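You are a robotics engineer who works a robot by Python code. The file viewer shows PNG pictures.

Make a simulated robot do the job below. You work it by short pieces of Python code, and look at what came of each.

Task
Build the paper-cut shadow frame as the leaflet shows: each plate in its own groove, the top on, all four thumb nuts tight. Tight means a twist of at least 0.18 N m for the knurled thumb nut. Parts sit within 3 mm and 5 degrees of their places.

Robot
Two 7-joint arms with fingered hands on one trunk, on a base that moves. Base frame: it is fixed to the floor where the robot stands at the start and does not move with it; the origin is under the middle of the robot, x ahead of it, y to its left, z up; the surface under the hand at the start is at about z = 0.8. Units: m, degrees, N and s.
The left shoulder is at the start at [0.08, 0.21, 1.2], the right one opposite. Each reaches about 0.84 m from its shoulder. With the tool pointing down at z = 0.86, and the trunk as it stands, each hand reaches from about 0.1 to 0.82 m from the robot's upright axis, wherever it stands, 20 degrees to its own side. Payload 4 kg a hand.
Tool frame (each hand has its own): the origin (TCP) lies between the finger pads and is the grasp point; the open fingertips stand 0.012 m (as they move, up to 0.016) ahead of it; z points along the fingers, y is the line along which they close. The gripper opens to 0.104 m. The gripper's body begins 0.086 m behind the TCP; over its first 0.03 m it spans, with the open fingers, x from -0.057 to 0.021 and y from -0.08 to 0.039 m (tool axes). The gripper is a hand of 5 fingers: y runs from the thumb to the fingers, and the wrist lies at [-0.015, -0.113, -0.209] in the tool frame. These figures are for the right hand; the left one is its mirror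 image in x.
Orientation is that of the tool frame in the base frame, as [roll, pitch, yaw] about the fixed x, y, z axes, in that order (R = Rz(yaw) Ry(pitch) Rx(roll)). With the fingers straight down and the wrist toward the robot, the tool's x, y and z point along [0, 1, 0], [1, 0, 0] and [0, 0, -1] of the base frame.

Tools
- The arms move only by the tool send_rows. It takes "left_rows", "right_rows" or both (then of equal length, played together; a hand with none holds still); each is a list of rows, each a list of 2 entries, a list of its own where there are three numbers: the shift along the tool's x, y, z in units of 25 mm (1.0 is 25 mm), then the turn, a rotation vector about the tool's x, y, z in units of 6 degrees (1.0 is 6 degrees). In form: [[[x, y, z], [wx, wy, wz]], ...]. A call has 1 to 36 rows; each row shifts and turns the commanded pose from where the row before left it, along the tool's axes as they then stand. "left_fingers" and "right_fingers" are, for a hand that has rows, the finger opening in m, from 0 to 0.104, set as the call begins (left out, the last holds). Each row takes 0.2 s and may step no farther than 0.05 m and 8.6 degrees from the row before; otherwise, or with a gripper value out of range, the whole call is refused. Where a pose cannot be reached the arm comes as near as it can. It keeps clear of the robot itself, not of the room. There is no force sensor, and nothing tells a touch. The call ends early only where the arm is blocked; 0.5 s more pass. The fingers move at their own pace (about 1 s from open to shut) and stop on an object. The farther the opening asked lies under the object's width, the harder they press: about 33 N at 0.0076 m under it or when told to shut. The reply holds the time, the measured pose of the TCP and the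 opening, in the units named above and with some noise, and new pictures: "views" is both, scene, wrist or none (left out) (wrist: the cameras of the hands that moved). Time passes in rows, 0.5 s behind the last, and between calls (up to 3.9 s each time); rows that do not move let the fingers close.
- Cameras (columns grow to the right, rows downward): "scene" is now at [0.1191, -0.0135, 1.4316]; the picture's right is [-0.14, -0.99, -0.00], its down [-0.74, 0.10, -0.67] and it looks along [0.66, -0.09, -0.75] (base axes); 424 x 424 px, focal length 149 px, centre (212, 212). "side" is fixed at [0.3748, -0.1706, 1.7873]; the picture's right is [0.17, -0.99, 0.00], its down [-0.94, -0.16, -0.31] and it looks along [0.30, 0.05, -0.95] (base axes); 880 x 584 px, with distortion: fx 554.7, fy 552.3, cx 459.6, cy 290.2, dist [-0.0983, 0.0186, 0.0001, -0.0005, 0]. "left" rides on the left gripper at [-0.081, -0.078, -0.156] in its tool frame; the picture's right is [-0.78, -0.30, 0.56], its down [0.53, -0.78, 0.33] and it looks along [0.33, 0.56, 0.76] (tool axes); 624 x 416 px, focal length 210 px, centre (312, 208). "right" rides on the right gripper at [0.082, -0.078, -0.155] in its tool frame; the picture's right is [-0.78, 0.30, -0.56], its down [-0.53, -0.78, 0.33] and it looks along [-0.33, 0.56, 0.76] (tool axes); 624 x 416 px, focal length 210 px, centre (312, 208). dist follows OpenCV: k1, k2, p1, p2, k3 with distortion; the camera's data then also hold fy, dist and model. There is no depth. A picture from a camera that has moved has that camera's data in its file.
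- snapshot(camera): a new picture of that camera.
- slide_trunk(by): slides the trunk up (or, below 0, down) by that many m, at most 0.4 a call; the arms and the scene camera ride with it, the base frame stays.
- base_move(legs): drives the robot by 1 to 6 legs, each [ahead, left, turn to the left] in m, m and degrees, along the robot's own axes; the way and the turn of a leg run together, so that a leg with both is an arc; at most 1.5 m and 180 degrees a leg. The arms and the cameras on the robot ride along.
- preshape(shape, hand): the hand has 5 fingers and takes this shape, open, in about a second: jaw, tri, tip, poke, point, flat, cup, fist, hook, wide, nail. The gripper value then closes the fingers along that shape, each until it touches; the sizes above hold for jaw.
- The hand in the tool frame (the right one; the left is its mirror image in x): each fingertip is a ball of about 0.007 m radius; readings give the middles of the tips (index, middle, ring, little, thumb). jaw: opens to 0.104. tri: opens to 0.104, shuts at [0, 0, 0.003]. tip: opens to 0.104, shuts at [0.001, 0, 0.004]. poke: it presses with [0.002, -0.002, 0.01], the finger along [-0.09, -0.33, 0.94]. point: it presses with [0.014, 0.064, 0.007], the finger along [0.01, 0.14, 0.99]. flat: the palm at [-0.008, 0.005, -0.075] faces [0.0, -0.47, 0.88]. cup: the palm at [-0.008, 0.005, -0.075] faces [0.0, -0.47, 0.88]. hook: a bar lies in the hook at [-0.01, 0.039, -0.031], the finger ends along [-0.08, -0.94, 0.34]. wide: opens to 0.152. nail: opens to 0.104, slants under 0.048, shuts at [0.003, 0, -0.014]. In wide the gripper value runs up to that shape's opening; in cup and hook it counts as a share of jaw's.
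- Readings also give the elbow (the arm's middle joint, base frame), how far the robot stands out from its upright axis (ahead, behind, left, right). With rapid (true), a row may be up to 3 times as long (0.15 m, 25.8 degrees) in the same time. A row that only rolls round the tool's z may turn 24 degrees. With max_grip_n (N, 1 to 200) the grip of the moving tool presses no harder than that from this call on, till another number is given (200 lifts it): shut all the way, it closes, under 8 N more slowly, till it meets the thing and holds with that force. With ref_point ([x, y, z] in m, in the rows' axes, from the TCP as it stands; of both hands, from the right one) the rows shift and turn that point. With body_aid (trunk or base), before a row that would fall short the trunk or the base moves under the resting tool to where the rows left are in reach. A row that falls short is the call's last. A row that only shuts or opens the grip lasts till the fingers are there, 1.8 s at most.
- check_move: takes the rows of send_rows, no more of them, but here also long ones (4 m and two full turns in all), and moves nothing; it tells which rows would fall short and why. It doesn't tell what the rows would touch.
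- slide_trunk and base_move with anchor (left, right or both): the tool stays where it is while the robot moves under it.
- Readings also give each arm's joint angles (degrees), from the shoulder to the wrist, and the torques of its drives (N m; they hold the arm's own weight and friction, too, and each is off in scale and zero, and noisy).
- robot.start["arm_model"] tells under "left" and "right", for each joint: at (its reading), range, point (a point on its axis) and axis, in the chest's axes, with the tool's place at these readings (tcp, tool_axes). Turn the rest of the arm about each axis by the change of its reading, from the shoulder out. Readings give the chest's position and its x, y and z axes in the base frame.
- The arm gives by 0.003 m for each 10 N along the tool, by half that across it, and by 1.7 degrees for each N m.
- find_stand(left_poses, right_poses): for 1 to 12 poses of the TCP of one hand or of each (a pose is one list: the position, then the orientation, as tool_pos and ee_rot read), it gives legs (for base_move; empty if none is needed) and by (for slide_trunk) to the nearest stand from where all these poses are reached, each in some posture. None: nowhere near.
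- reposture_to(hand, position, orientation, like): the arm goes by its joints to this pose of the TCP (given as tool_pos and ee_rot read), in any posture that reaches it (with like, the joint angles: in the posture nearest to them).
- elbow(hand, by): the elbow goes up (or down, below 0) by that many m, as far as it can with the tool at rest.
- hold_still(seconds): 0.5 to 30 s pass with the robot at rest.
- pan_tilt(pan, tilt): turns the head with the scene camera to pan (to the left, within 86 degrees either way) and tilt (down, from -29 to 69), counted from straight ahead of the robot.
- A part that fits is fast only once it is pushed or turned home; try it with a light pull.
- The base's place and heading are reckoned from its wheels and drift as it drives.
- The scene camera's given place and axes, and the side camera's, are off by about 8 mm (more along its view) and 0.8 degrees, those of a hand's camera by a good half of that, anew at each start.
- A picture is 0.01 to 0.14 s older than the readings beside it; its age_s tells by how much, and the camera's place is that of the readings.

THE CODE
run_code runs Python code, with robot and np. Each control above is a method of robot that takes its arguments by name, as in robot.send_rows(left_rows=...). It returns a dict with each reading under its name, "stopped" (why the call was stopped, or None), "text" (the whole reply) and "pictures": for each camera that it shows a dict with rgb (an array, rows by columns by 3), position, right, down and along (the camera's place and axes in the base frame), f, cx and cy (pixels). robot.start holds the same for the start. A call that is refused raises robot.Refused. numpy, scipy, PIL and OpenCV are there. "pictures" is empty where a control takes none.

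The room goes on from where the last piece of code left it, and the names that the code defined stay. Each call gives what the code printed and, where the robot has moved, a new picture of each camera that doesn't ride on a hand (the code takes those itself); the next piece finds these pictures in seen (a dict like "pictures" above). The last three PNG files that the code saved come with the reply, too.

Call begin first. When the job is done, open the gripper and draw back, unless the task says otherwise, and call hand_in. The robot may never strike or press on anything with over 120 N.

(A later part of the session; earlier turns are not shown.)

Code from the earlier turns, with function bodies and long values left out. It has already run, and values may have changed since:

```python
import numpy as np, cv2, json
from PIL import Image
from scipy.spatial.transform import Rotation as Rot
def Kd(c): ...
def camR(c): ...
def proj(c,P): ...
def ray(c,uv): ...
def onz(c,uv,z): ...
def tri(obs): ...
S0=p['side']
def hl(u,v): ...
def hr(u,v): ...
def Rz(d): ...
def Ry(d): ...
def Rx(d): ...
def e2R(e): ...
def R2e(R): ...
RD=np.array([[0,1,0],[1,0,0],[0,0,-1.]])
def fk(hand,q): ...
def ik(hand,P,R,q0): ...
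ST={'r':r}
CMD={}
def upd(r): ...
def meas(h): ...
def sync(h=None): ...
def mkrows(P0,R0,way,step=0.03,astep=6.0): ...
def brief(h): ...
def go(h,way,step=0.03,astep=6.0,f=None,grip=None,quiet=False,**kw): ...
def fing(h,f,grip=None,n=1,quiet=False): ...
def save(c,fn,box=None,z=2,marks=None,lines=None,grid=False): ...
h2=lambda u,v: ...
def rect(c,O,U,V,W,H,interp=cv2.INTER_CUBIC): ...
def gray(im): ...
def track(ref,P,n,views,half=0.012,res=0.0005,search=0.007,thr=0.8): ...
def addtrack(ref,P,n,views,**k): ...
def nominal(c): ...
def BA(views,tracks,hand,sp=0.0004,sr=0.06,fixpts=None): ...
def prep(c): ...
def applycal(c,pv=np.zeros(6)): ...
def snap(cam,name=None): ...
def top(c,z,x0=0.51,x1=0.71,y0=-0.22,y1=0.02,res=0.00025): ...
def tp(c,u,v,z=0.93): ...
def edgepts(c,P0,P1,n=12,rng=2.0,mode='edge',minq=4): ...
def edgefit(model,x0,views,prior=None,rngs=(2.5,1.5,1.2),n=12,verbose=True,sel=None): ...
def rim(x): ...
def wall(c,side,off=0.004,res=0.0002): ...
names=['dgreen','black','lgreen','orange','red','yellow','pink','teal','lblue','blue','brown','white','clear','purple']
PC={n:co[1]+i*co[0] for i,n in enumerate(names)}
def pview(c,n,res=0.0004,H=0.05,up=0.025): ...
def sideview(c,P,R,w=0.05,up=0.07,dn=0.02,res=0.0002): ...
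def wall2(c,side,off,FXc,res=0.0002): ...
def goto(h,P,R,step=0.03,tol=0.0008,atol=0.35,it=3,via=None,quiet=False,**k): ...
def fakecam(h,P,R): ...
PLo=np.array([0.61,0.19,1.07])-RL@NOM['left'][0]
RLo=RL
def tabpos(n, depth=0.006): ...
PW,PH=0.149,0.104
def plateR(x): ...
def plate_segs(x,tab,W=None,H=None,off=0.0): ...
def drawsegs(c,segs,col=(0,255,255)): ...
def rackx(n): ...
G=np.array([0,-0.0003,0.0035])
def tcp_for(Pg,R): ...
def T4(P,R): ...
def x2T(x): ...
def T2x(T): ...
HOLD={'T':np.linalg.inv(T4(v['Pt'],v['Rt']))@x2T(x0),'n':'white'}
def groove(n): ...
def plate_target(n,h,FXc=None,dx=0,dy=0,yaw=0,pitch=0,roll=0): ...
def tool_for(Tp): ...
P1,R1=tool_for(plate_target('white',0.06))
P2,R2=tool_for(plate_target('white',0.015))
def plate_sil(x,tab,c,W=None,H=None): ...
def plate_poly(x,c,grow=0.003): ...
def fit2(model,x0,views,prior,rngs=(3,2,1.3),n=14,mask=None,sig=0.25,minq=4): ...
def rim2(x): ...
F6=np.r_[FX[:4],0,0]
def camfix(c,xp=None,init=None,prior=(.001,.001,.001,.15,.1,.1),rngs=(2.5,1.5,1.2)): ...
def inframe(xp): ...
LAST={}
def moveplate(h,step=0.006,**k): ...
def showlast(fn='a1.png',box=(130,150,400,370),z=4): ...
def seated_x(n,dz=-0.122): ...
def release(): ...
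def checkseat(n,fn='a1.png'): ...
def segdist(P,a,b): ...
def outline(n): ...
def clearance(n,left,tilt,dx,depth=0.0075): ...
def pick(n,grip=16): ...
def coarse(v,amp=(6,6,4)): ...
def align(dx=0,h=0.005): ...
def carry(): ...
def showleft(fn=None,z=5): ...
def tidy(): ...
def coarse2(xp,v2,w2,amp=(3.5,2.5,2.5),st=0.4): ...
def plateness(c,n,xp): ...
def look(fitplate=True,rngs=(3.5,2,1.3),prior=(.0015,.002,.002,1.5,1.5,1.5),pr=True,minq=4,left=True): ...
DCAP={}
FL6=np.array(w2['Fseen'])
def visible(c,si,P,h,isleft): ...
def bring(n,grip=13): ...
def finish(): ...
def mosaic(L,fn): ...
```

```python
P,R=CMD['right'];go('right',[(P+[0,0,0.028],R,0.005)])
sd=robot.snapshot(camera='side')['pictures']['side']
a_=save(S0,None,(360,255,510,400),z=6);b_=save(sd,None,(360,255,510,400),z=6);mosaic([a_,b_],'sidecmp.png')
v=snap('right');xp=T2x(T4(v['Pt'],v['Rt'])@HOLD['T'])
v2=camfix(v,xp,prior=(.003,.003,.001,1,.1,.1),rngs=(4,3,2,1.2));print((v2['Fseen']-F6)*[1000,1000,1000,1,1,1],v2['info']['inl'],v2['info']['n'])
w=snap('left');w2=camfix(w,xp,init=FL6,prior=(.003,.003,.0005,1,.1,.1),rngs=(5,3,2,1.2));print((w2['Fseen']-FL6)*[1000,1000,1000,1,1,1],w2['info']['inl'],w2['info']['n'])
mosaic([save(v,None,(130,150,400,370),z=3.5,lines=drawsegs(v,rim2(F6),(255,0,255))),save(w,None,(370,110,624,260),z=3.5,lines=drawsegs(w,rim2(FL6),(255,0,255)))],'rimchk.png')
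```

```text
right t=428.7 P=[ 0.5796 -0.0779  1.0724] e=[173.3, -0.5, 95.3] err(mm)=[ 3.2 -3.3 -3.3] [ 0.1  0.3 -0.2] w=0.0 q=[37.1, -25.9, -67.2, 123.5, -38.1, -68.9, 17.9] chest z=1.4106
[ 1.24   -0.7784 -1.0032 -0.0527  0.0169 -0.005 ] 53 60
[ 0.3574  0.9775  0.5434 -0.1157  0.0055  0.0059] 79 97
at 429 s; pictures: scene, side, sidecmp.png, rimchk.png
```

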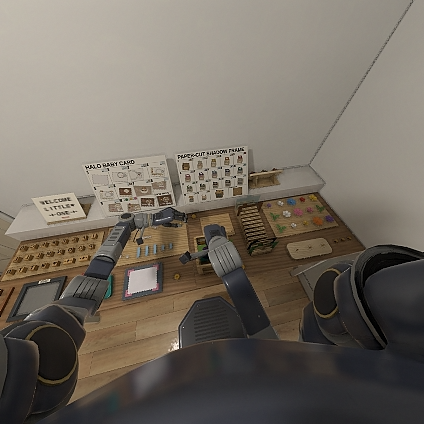

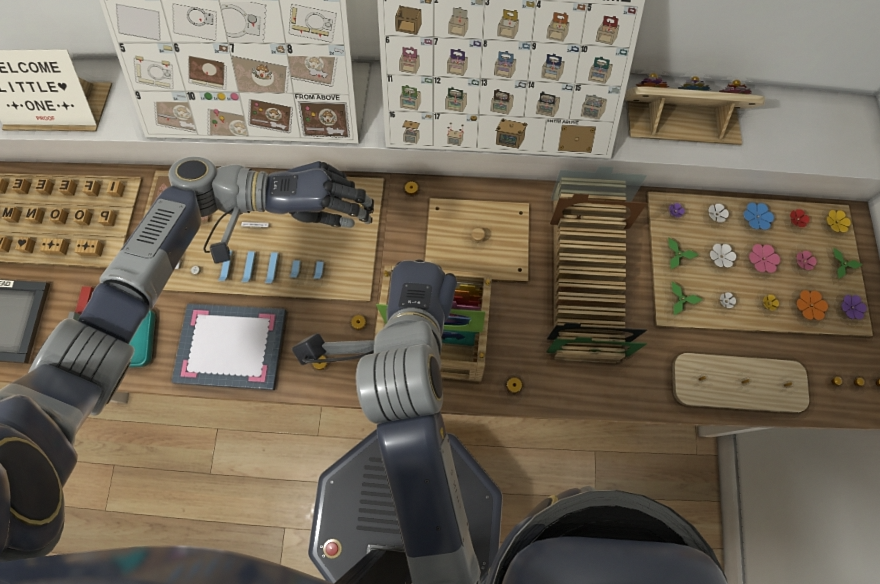

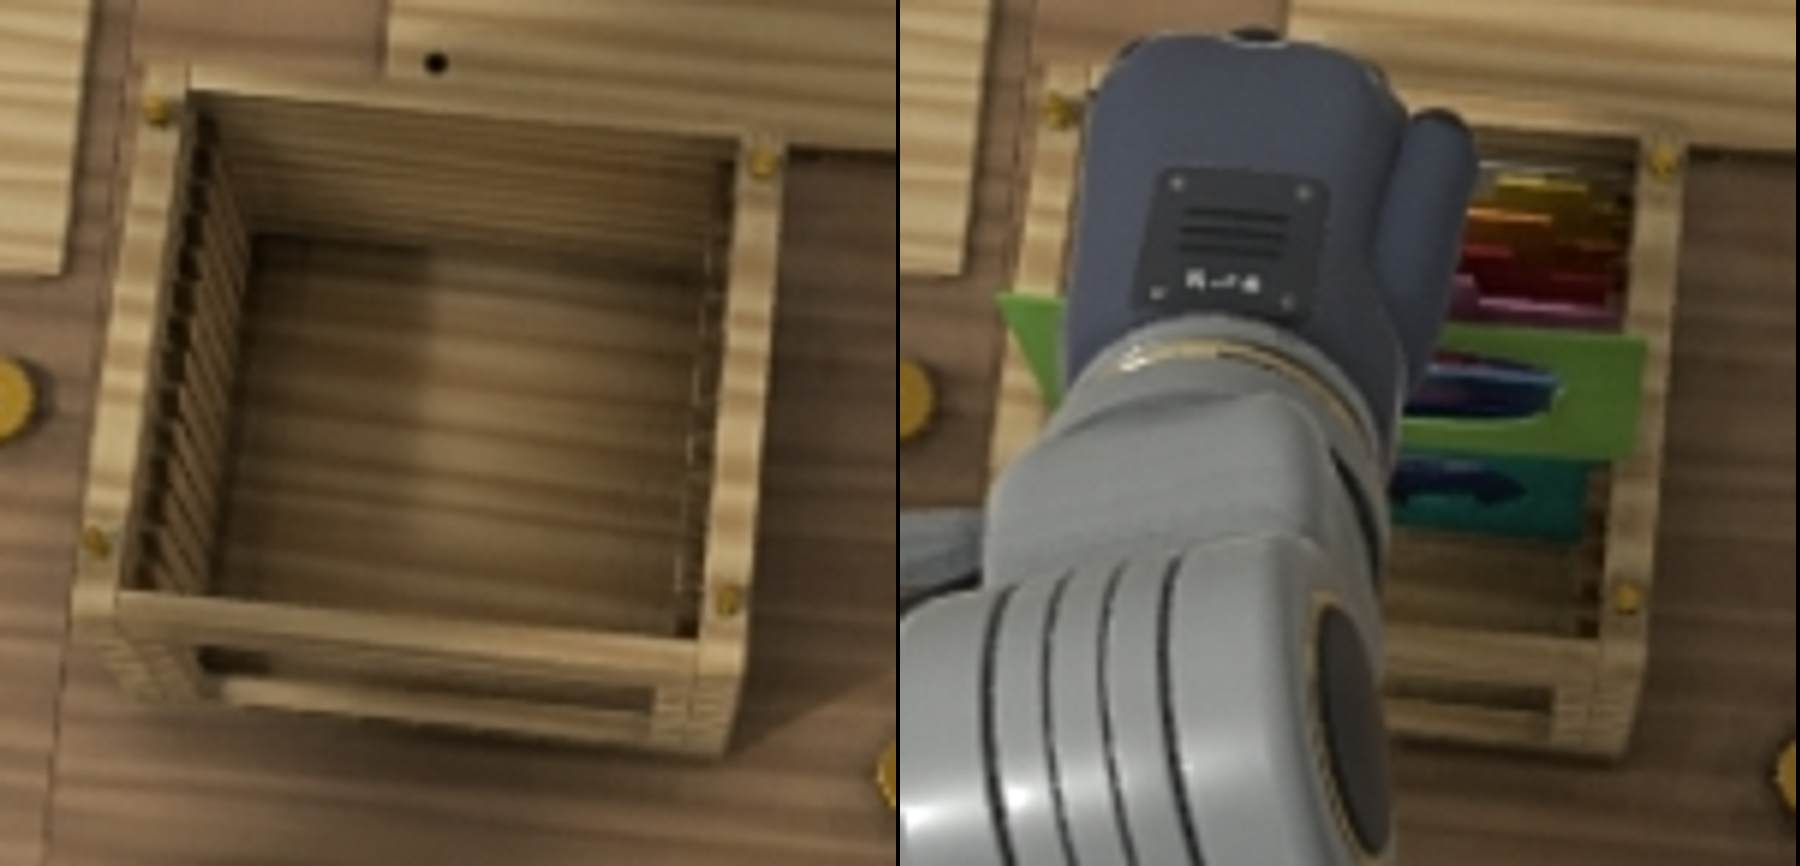

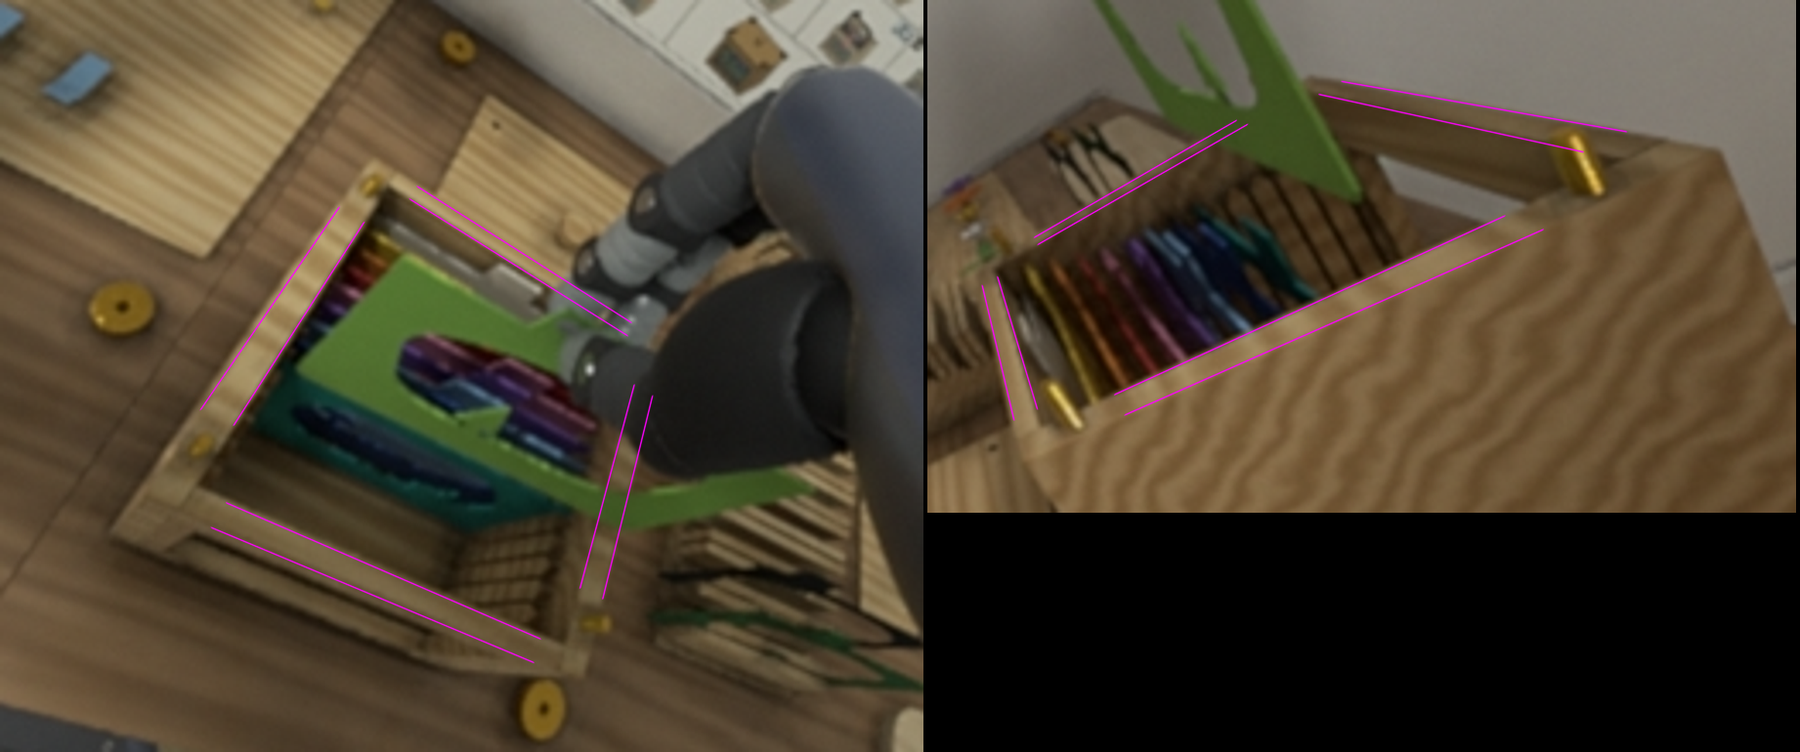

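```python
sync();P,R=CMD['right'];go('right',[(P+[0,0,0.03],R,0.01)])
r=upd(robot.base_move(legs=[[-0.06,0.015,0]],anchor='both'));print(r['stopped'],r['robot x, y, heading']);print(brief('left'));print(brief('right'),r['right_elbow']);sync()
r=upd(robot.elbow(hand='right',by=0.07));print(brief('right'),r['right_elbow']);sync()
v=snap('right');xp=T2x(T4(v['Pt'],v['Rt'])@HOLD['T'])
v2=camfix(v,xp,prior=(.003,.003,.001,1,.1,.1),rngs=(4,3,2,1.2));print((v2['Fseen']-F6)*[1000,1000,1000,1,1,1],v2['info']['inl'],v2['info']['n'])
w=snap('left');w2=camfix(w,xp,init=FL6,prior=(.003,.003,.0005,1,.1,.1),rngs=(5,3,2,1.2));print((w2['Fseen']-FL6)*[1000,1000,1000,1,1,1],w2['info']['inl'],w2['info']['n'])
mosaic([save(v2,None,(130,150,400,370),z=3.5,lines=drawsegs(v2,rim2(F6),(255,0,255))),save(w2,None,(370,110,624,260),z=3.5,lines=drawsegs(w2,rim2(F6),(255,0,255)))],'rimchk.png')
```

```text
right t=429.7 P=[ 0.5795 -0.0749  1.1019] e=[173.3, -0.5, 95.3] err(mm)=[-0.1  3.  -0.5] [0. 0. 0.] w=0.0 q=[44.7, -22.4, -78.6, 126.5, -38.5, -77.4, 17.4] chest z=1.4106
None [0.1506, -0.0505, 4.7]
left t=431.9 P=[0.7205 0.0452 1.0025] e=[137.9, 0.1, 9.8] err(mm)=[-0.5 -0.4 -0.3] [ 0.   0.  -0.1] w=0.0285 q=[15.3, 50.5, -49.5, 16.7, 123.8, -81.2, -116.8] chest z=1.4101
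right t=431.9 P=[ 0.5795 -0.077   1.1016] e=[173.3, -0.5, 95.3] err(mm)=[-0.1  0.9 -0.8] [0. 0. 0.] w=0.0 q=[75.7, -21.7, -97.6, 119.6, -30.8, -76.6, 7.9] chest z=1.4101 [0.1961, -0.1603, 1.1301]
right t=433.2 P=[ 0.579  -0.0766  1.1015] e=[173.3, -0.6, 95.3] err(mm)=[-0.5  0.4 -0.1] [0.1 0.  0. ] w=0.0 q=[75.2, -44.3, -83.8, 119.7, -37.3, -63.9, -12.0] chest z=1.4099 [0.1606, -0.0658, 1.1999]
[-0.4144 -2.2662 -1.1846 -0.2615 -0.0012  0.0141] 57 61
[-0.0256  0.8333  0.6289 -0.1512  0.0193  0.0062] 77 101
at 433 s; pictures: scene, side, rimchk.png
```

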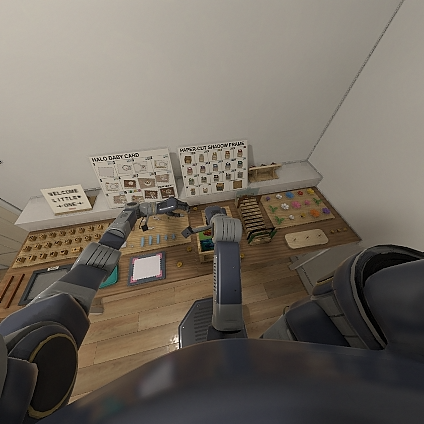

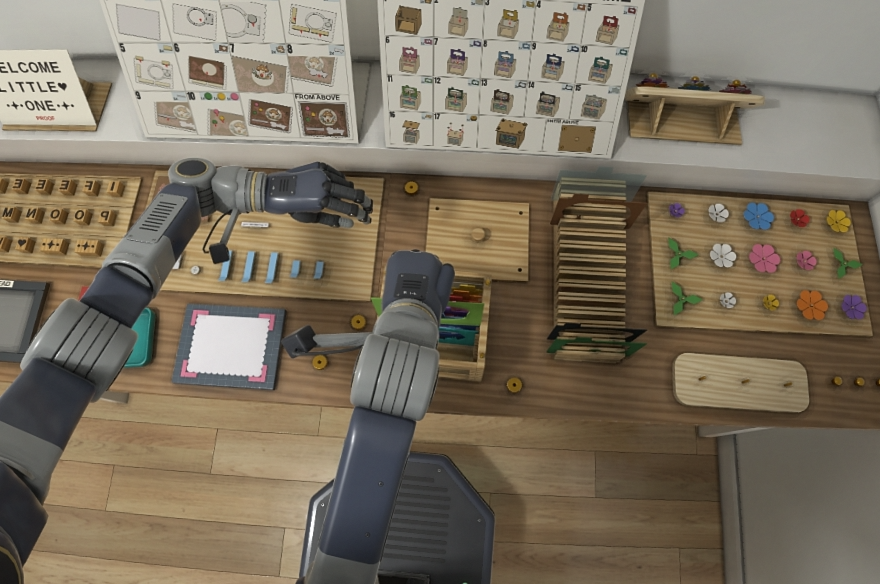

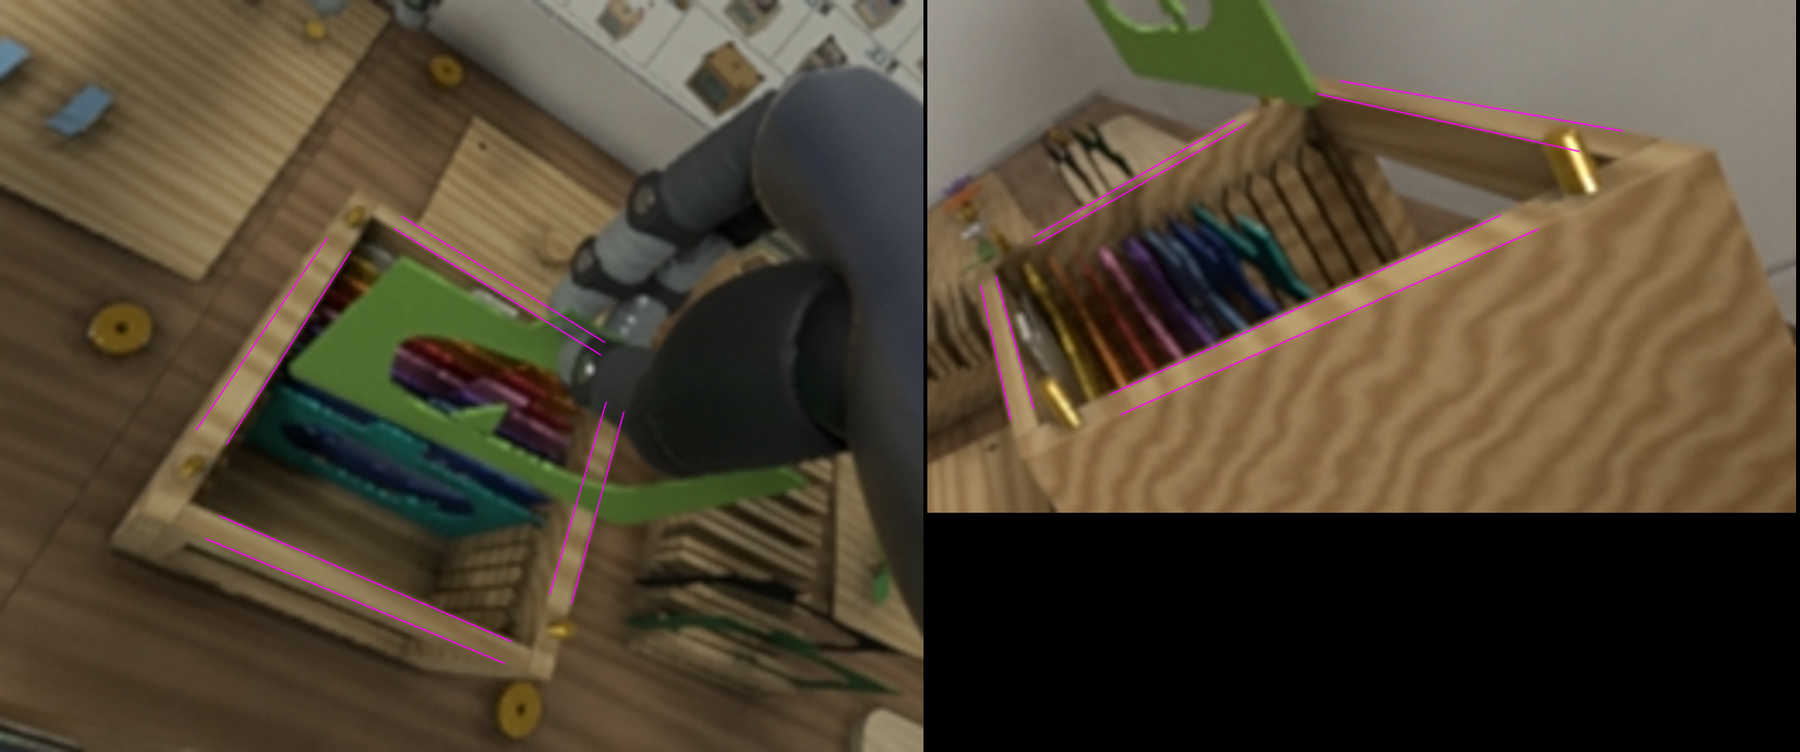

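```python
P,R=CMD['right'];go('right',[((0.60,-0.10,1.17),R),((0.62,-0.22,1.18),R)],step=0.02)
r=ST['r'];cp=np.array(r['chest position']);Rb=np.array(r['chest axes']).T
q,err=ik('right',Rb.T@(CMD['right'][0]-cp),Rb.T@R,np.array([55,40,-75,120,20,-95,30.]));print(q.round(),err)
r=upd(robot.reposture_to(hand='right',position=list(CMD['right'][0]),orientation=list(R2e(R)),like=list(q)));sync('right');print(brief('right'),r['right_elbow'])
P1,R1=tool_for(plate_target('lgreen',0.06));P2,R2=tool_for(plate_target('lgreen',0.03))
go('right',[(P1+[0,-0.03,0.02],R1),(P1,R1),(P2,R2,0.012)],step=0.025);print(ST['r']['right_elbow'])
coarse(snap('right'),amp=(5,5,5));look();look();mosaic([showlast(None,z=3.5),showleft(z=5)],'lg2.png');print('in tool',T2x(T4(np.zeros(3),RD)@HOLD['T']),(LAST['w']['Fseen']-FL6)*1000)
```

```text
right t=435.5 P=[ 0.611  -0.1739  1.177 ] e=[172.9, -0.4, 94.8] err(mm)=[-9.  46.1 -3. ] [-0.2 -0.4 -0.5] w=0.0 q=[106.2, -66.7, -90.5, 127.3, -37.0, -76.0, -50.9] chest z=1.4095
[ 61.  39. -69. 126.  25. -93.  29.] 2.12117575533839e-05
Traceback (most recent call last):
  File "code56", line 5, in <module>
    r=upd(robot.reposture_to(hand='right',position=list(CMD['right'][0]),orientation=list(R2e(R)),like=list(q)));sync('right');print(brief('right'),r['right_elbow'])
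          ~~~~~~~~~~~~~~~~~~^^^^^^^^^^^^^^^^^^^^^^^^^^^^^^^^^^^^^^^^^^^^^^^^^^^^^^^^^^^^^^^^^^^^^^^^^^^^^^^^^^^
Refused: it found no way there; nothing moved
at 435 s; pictures: scene, side
```

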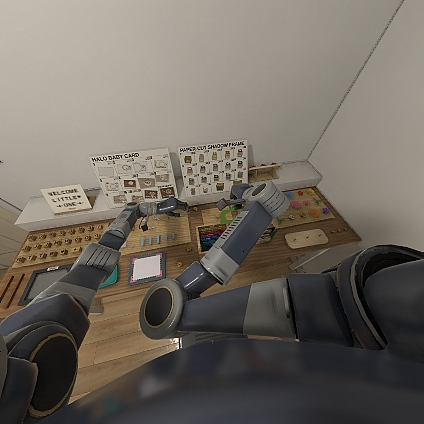

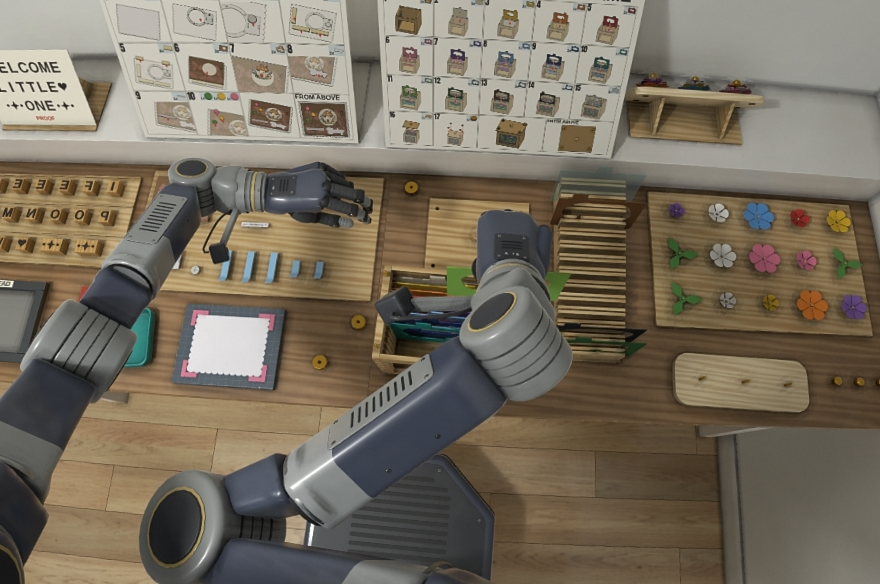

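```python
sync('right');P,R=CMD['right'];print(ST['r']['right_elbow'])
go('right',[((0.70,-0.15,1.17),R)],step=0.02);sync('right');print(ST['r']['right_elbow'])
r=upd(robot.elbow(hand='right',by=-0.2));print(r['stopped'],brief('right'),r['right_elbow']);sync('right')
```

```text
[0.2849, 0.0165, 1.2912]
right t=436.2 P=[ 0.6172 -0.1697  1.1745] e=[172.9, -0.4, 94.7] err(mm)=[-82.8 -19.7   4.5] [-0.   0.  -0.1] w=0.0 q=[106.4, -66.6, -90.8, 125.7, -37.3, -74.9, -49.9] chest z=1.4095
[0.284, 0.0195, 1.2903]
None right t=436.8 P=[ 0.6168 -0.1697  1.1744] e=[172.9, -0.4, 94.7] err(mm)=[-0.4  0.  -0.1] [0. 0. 0.] w=0.0 q=[106.2, -64.6, -91.3, 125.7, -36.4, -75.7, -48.4] chest z=1.4105 [0.2824, 0.0145, 1.2807]
at 437 s; pictures: scene, side
```

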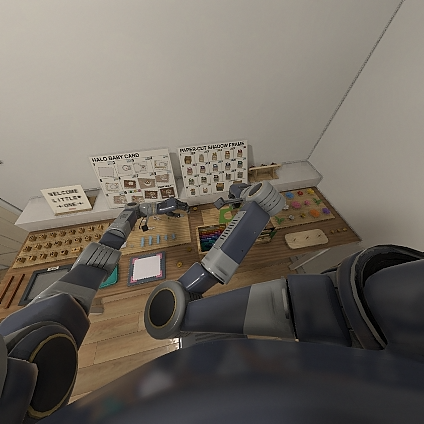

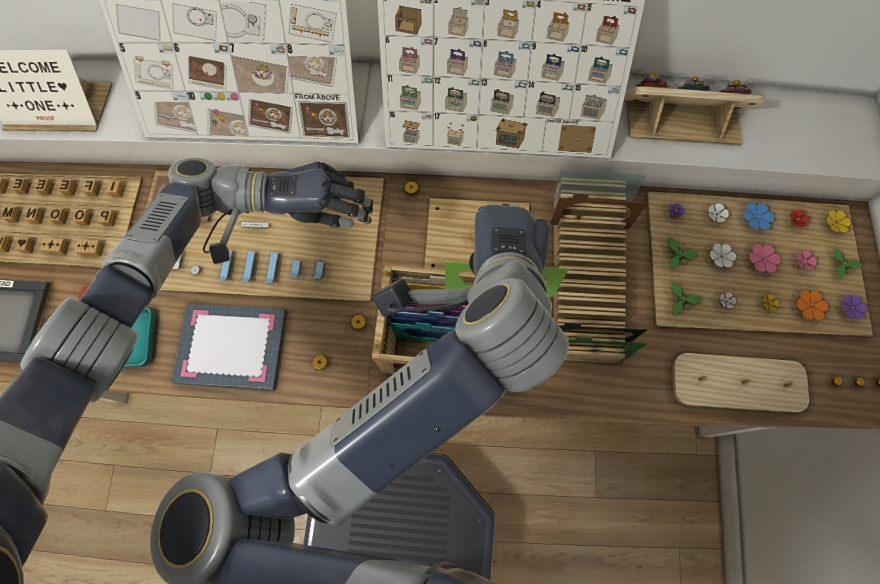

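```python
def go(h,way,step=0.03,astep=6.0,f=None,grip=None,quiet=False,tol=0.012,**kw):
    rows,P,R=mkrows(*CMD[h],way,step,astep)
    for i in range(0,len(rows),36):
        k=dict(kw);k[h+'_rows']=rows[i:i+36]
        if f is not None and i==0: k[h+'_fingers']=float(f)
        if grip is not None and i==0: k['max_grip_n']=grip
        r=upd(robot.send_rows(**k))
        if r['stopped']:
            print('STOPPED',r['stopped']);print(r['text'][:600]); sync(h); print(brief(h)); raise RuntimeError('stopped')
    CMD[h]=(P,R)
    Pm,Rm=meas(h)
    if np.linalg.norm(Pm-P)>tol or np.degrees(Rot.from_matrix(Rm@R.T).magnitude())>4:
        print('SHORT',brief(h));print(r['text'][:400]);sync(h);raise RuntimeError('fell short')
    if not quiet: print(brief(h))
    return r
P,R=CMD['right']
go('right',[((0.605,-0.15,1.11),R)],step=0.015);print(ST['r']['right_elbow'])
r=upd(robot.slide_trunk(by=0.05,anchor='right'));print(r['stopped'],brief('right'),r['right_elbow']);sync()
r=upd(robot.elbow(hand='right',by=-0.2));print(r['stopped'],brief('right'),r['right_elbow']);sync('right')
r=ST['r'];cp=np.array(r['chest position']);Rb=np.array(r['chest axes']).T;q0=np.array(r['right_joint angles']);P,R=CMD['right']
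q1,err=ik('right',Rb.T@(P+[0,0,0.01]-cp),Rb.T@R,np.array([75,28,-100,120,5,-85,30.]));print(q1.round(),err)
for s in np.linspace(0,1,9):
    p_,R_,_=fk('right',q0+(q1-q0)*s);Tp=T4(cp+Rb@p_,Rb@R_)@HOLD['T'];print((cp+Rb@p_).round(3),[(Tp@np.array([0,y,-PH,1]))[:3].round(3) for y in(.075,-.075)])
```

```text
right t=438.2 P=[ 0.6078 -0.1505  1.1102] e=[172.9, -0.4, 94.7] err(mm)=[ 2.8 -0.5  0.2] [0. 0. 0.] w=0.0 q=[92.8, -47.1, -81.9, 122.3, -25.0, -68.6, -33.4] chest z=1.4103
[0.2221, -0.0347, 1.2094]
None right t=439.6 P=[ 0.6084 -0.1502  1.1096] e=[172.9, -0.4, 94.8] err(mm)=[ 3.4 -0.2 -0.4] [ 0.  -0.   0.1] w=0.0 q=[87.5, -43.3, -72.6, 117.2, -18.5, -60.4, -32.9] chest z=1.4577 [0.2063, -0.048, 1.2426]
None right t=441.2 P=[ 0.6087 -0.1512  1.1113] e=[172.9, -0.5, 94.7] err(mm)=[ 0.3 -1.   1.7] [ 0.1  0.  -0.1] w=0.0 q=[68.9, -12.4, -75.4, 117.0, -13.3, -69.0, 1.0] chest z=1.4601 [0.2005, -0.1976, 1.1699]
[ 71.  23. -99. 118.  -2. -76.  36.] 2.4933976216755992e-05
[ 0.607 -0.151  1.112] [array([ 0.606, -0.103,  0.99 ]), array([ 0.615, -0.253,  0.999])]
[ 0.613 -0.148  1.12 ] [array([ 0.615, -0.1  ,  0.998]), array([ 0.623, -0.249,  1.006])]
[ 0.617 -0.146  1.126] [array([ 0.62 , -0.096,  1.004]), array([ 0.629, -0.246,  1.011])]
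[ 0.62  -0.144  1.129] [array([ 0.623, -0.094,  1.008]), array([ 0.633, -0.243,  1.015])]
[ 0.62  -0.143  1.131] [array([ 0.624, -0.092,  1.011]), array([ 0.634, -0.242,  1.016])]
[ 0.619 -0.143  1.132] [array([ 0.622, -0.092,  1.011]), array([ 0.632, -0.242,  1.017])]
[ 0.617 -0.144  1.13 ] [array([ 0.619, -0.094,  1.009]), array([ 0.629, -0.243,  1.015])]
[ 0.613 -0.147  1.126] [array([ 0.614, -0.097,  1.005]), array([ 0.624, -0.247,  1.012])]
[ 0.609 -0.151  1.121] [array([ 0.608, -0.104,  0.999]), array([ 0.616, -0.253,  1.008])]
at 441 s; pictures: scene, side
```

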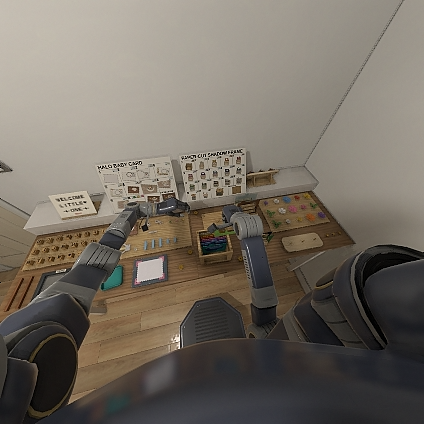

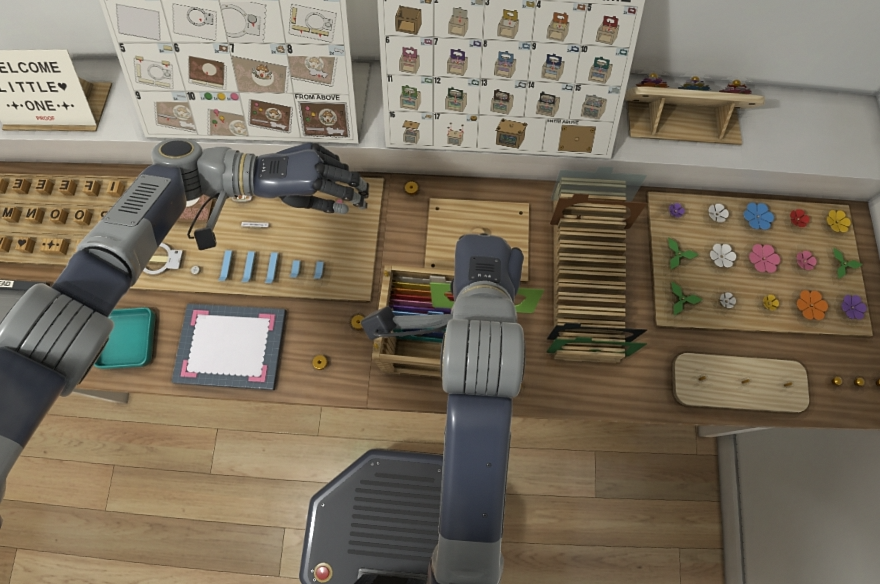

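```python
r=upd(robot.reposture_to(hand='right',position=list(P+[0,0,0.02]),orientation=list(R2e(R)),like=list(q1)));sync('right');print(brief('right'),r['right_elbow'])
r=upd(robot.slide_trunk(by=-0.065,anchor='right'));print(r['stopped'],brief('right'),r['right_elbow']);sync()
PLo2=PLo+[-0.02,0,0];goto('left',PLo2,RLo)
P1,R1=tool_for(plate_target('lgreen',0.055));P2,R2=tool_for(plate_target('lgreen',0.03))
go('right',[(P1,R1),(P2,R2,0.012)],step=0.02);print(ST['r']['right_elbow'])
v=snap('right');xp=T2x(T4(v['Pt'],v['Rt'])@HOLD['T'])
w=snap('left');w2=camfix(w,xp,init=FL6,prior=(.003,.003,.002,1,.2,.2),rngs=(5,3,2,1.2));print((w2['Fseen']-FL6)*[1000,1000,1000,1,1,1],w2['info']['inl'],w2['info']['n']);FL6=np.array(w2['Fseen'])
coarse(v,amp=(5,5,5));look();look();mosaic([showlast(None,z=3.5),showleft(z=5)],'lg2.png');print('in tool',T2x(T4(np.zeros(3),RD)@HOLD['T']))
```

```text
right t=443.6 P=[ 0.609  -0.1521  1.1308] e=[172.9, -0.4, 94.6] err(mm)=[0. 0. 0.] [0. 0. 0.] w=0.0 q=[69.3, 20.8, -96.1, 119.4, -2.4, -78.5, 34.3] chest z=1.4611 [0.2777, -0.3612, 1.1797]
None right t=445.2 P=[ 0.6069 -0.151   1.1313] e=[172.7, -0.3, 94.6] err(mm)=[-2.1  1.1  0.5] [-0.1 -0.2 -0. ] w=0.0 q=[50.0, 30.3, -76.8, 125.0, 5.7, -92.8, 37.9] chest z=1.3975 [0.3382, -0.3756, 1.1362]
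2 left t=448.5 P=[0.6965 0.0457 1.0075] e=[138.0, 0.1, 9.9] err(mm)=[-1.6  0.5  1. ] [-0.   0.1 -0.1] w=0.0285 q=[25.0, 44.2, -51.9, 35.2, 118.3, -77.8, -108.2] chest z=1.3965
right t=450.5 P=[ 0.5777 -0.0748  1.0878] e=[173.8, -4.3, 95.8] err(mm)=[1.  0.8 1.1] [0.2 0.5 0.1] w=0.0 q=[43.4, 22.4, -85.3, 120.7, -5.5, -88.4, 47.3] chest z=1.3954
[0.3232, -0.3425, 1.1165]
[-0.7105 -0.0441  0.5154 -0.125   0.0216  0.0634] 86 100
 coarse [1.5 1.5 3.5] 6.02 4.17
lgreen corners [[-4.6, 82.2, 35.3], [1.8, -66.3, 24.8], [-0.6, 75.0, 139.0], [5.8, -73.5, 128.5]] chg [1.5 0.7 0.9] fit 110 136 | frame [-0.8 -0.6 -0.6 -0.1] 52
lgreen corners [[-4.6, 82.3, 35.4], [1.8, -66.2, 24.7], [-0.7, 75.0, 139.1], [5.8, -73.5, 128.4]] chg [0.1 0.1 0.2] fit 105 135 | frame [-0.9 -0.6 -0.6 -0.1] 55
in tool [-0.0015 -0.0209 -0.0152  1.0429  8.3053 -0.0841]
at 451 s; pictures: scene, side, lg2.png
```

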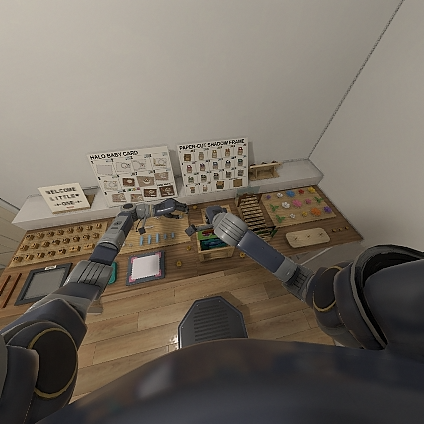

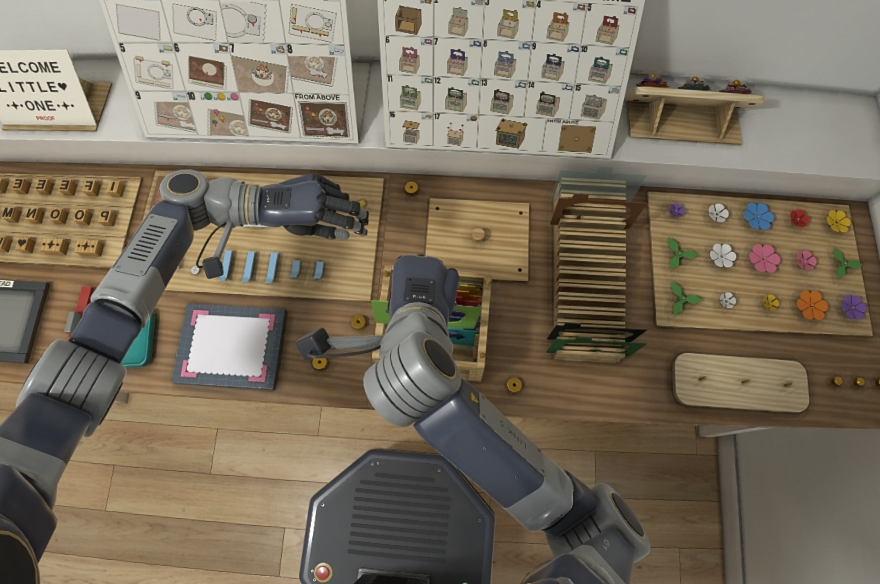

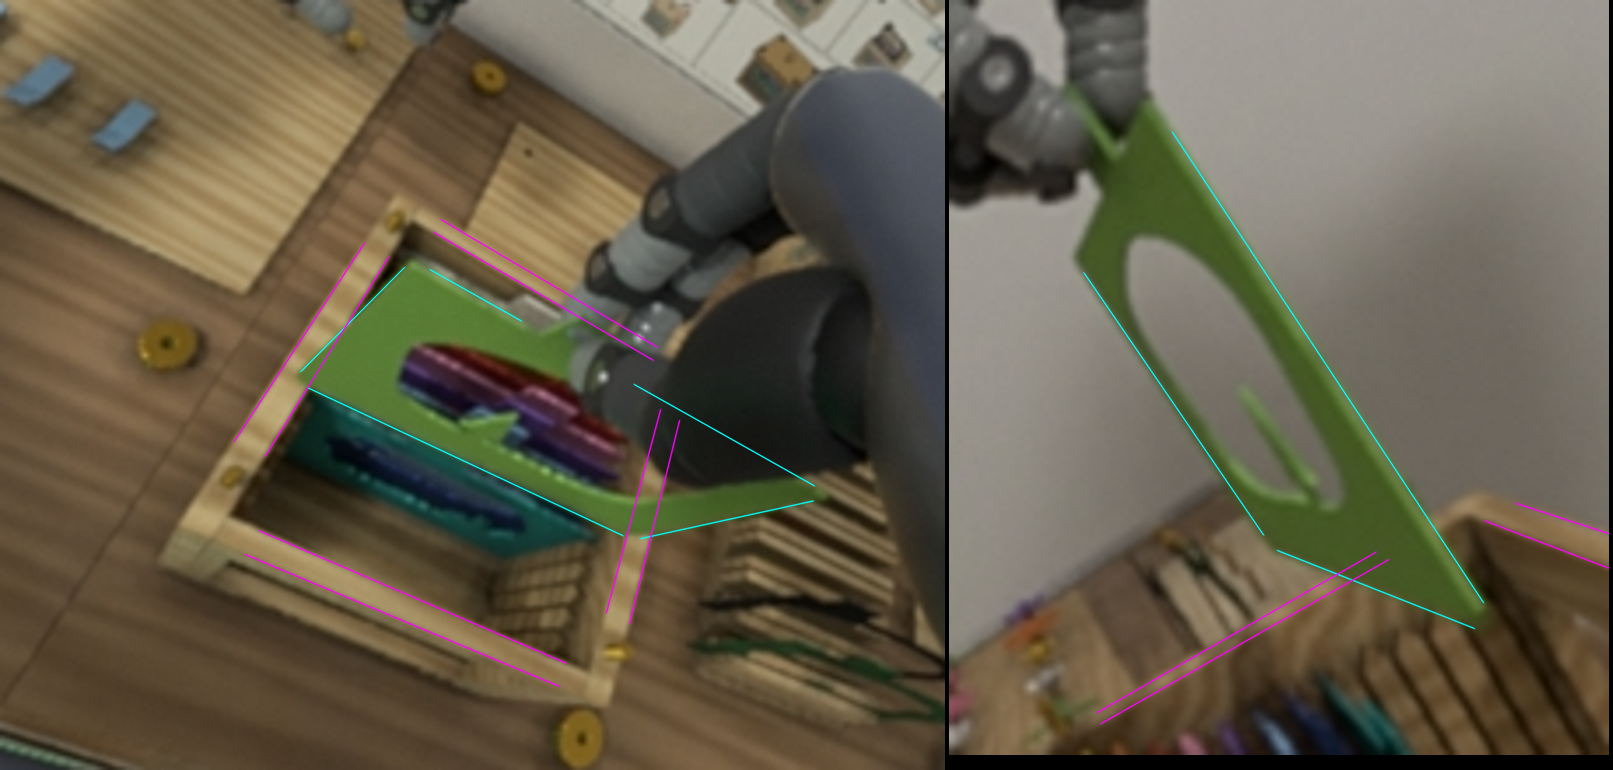

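```python
def enter():
    moveplate(0.018);look()
    ok=align(h=0.004);assert ok,'not aligned'
    moveplate(-0.008,step=0.003);look()
    Q=LAST['Q'];return Q[:2,2].max()<-5 and abs(Q[0,2]-Q[1,2])<4
ok=enter();print(ok);mosaic([showlast(None,z=3.5),showleft(z=5)],'lg2.png');print(brief('right'))
```

```text
lgreen corners [[0.6, 77.7, 17.5], [-0.0, -71.3, 16.9], [0.1, 77.3, 121.5], [-0.5, -71.7, 120.9]] chg [0.7 0.5 0.6] fit 97 127 | frame [-0.1 -0.8 -0.9 -0.1] 62
lgreen corners [[-1.7, 72.9, 3.9], [-0.9, -76.1, 3.9], [-1.0, 72.9, 107.9], [-0.3, -76.1, 107.9]] chg [1.  0.3 0.6] fit 102 136 | frame [-1.6 -1.  -1.5 -0.1] 60
lgreen corners [[0.6, 74.1, 4.0], [1.5, -74.9, 4.2], [-0.1, 74.2, 108.0], [0.8, -74.8, 108.2]] chg [0.5 0.2 0.1] fit 89 137 | frame [-0.1 -1.4 -1.6 -0.1] 63
lgreen corners [[0.9, 74.9, 3.5], [0.7, -74.1, 4.0], [0.5, 75.2, 107.5], [0.2, -73.8, 108.0]] chg [0.1 0.1 0.2] fit 100 137 | frame [-0.4 -1.4 -0.9 -0.1] 62
lgreen corners [[0.2, 75.4, -7.7], [-2.4, -73.5, -9.4], [1.0, 74.2, 96.3], [-1.5, -74.7, 94.6]] chg [1.5 1.5 1.5] fit 69 103 | frame [-0.1 -1.9 -1.  -0.1] 62
True
right t=454.8 P=[ 0.5761 -0.0772  1.048 ] e=[172.0, 0.2, 92.9] err(mm)=[-0.9 -2.1 -1.6] [-0.2  0.2 -0.2] w=0.0 q=[49.6, 19.3, -97.9, 115.4, -16.6, -84.9, 52.5] chest z=1.3944
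at 455 s; pictures: scene, side, lg2.png
```

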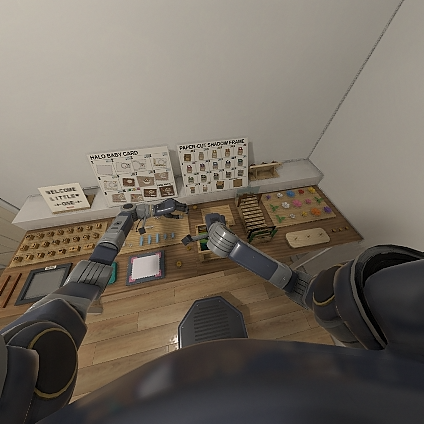

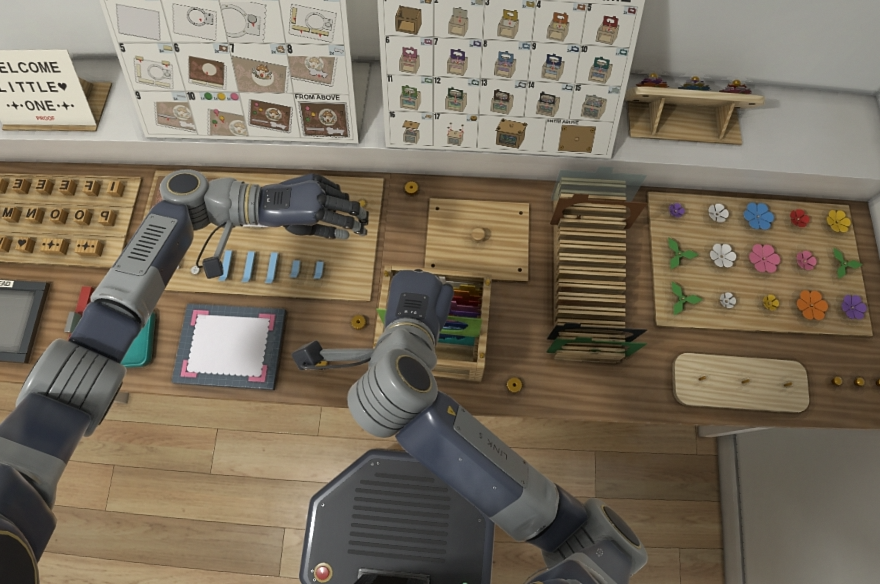

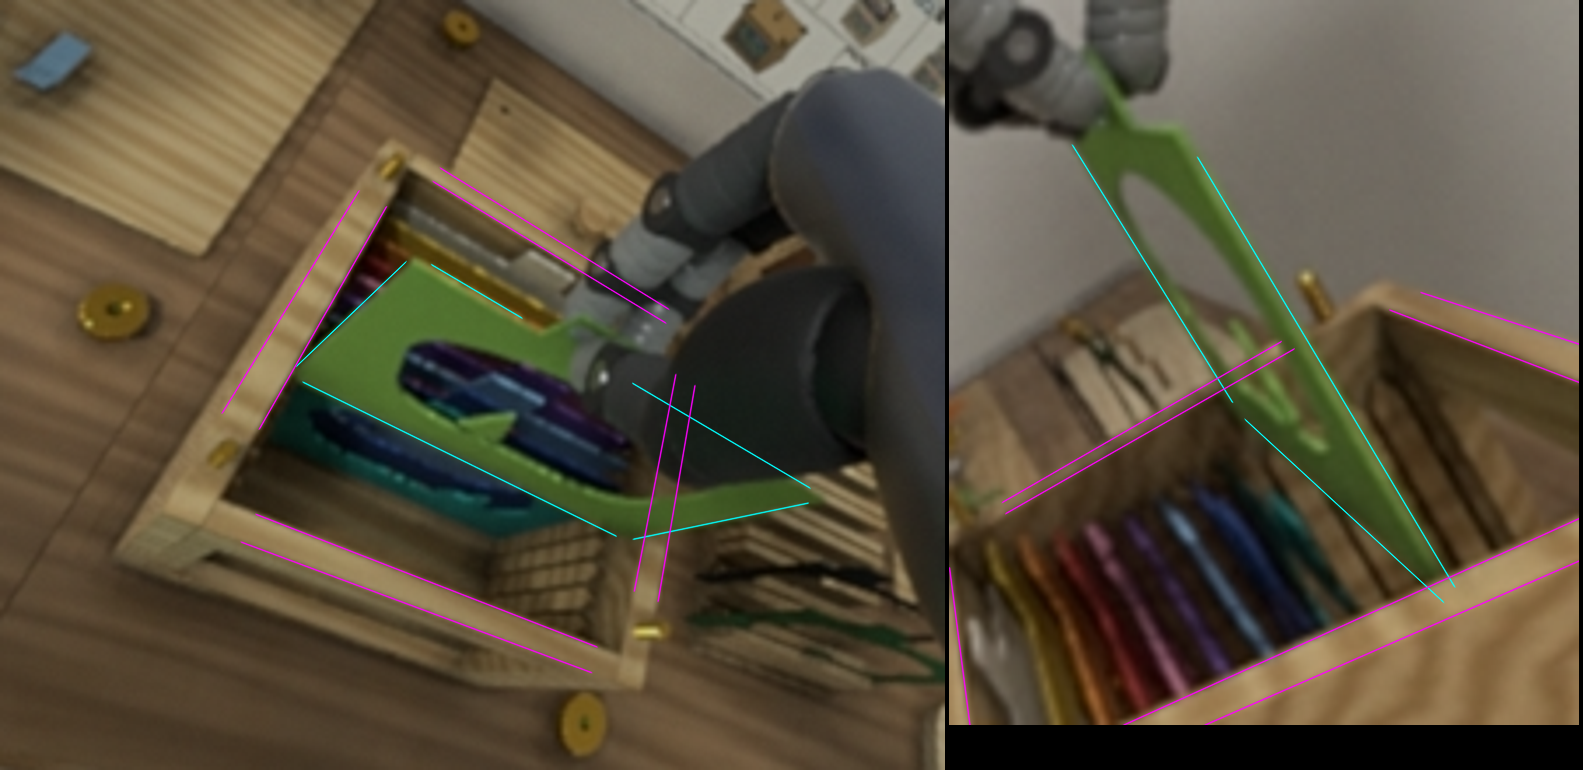

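```python
moveplate(-0.012,step=0.003);look();assert abs(LAST['Q'][:2,0]).max()<2.2
finish()
def tidy():
    P,R=CMD['right'];go('right',[((P[0],P[1],1.04),None)],quiet=True)
    q=ST['r']['right_joint angles']
    r=upd(robot.reposture_to(hand='right',position=[0.66,-0.27,1.06],orientation=list(R2e(Rz(5)@Ry(-4.5)@RD)),like=[68,45,-88,110,30,-72,28]));sync('right');print('q was',q,'now',r['right_joint angles'],r['right_elbow'])
def bring(n,grip=13):
    A=pick(n,grip);print(ST['r']['right_joint angles']);assert ST['r']['right_joint angles'][1]>8,'elbow tucked'
    carry();coarse(snap('right'),amp=(8,6,3));look();look();Bq=showlast(None,z=2.5)
    try:
        assert LAST['info']['inl']>=40,'weak fit'
        ok=enter();print('entered',ok)
    finally:
        mosaic([Bq,showlast(None,z=3),showleft(z=4)],n+'_in.png')
    print('in tool',T2x(T4(np.zeros(3),RD)@HOLD['T']))
tidy()
for n in names: PC[n]=PC[n]+np.array([-0.0003,-0.0008,-0.0003])
bring('dgreen')
```

```text
lgreen corners [[-0.2, 76.4, -10.1], [-0.9, -72.6, -11.7], [0.1, 75.3, 93.9], [-0.6, -73.7, 92.3]] chg [0.5 0.4 0.4] fit 69 105 | frame [-0.8 -1.  -0.7 -0.1] 58
lgreen corners [[-3.9, 76.0, -35.3], [-4.0, -73.0, -37.8], [0.5, 74.3, 68.6], [0.4, -74.7, 66.1]] chg [4.7 1.8 2.4] fit 41 56 | frame [-0.7 -0.6 -1.2 -0.1] 58
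Traceback (most recent call last):
  File "code61", line 3, in <module>
    finish()
    ~~~~~~^^
  File "code51", line 18, in finish
    mosaic([A,Al],n+'_chk.png');raise RuntimeError('check')
                                ^^^^^^^^^^^^^^^^^^^^^^^^^^^
RuntimeError: check
at 457 s; pictures: scene, side, lgreen_chk.png
```

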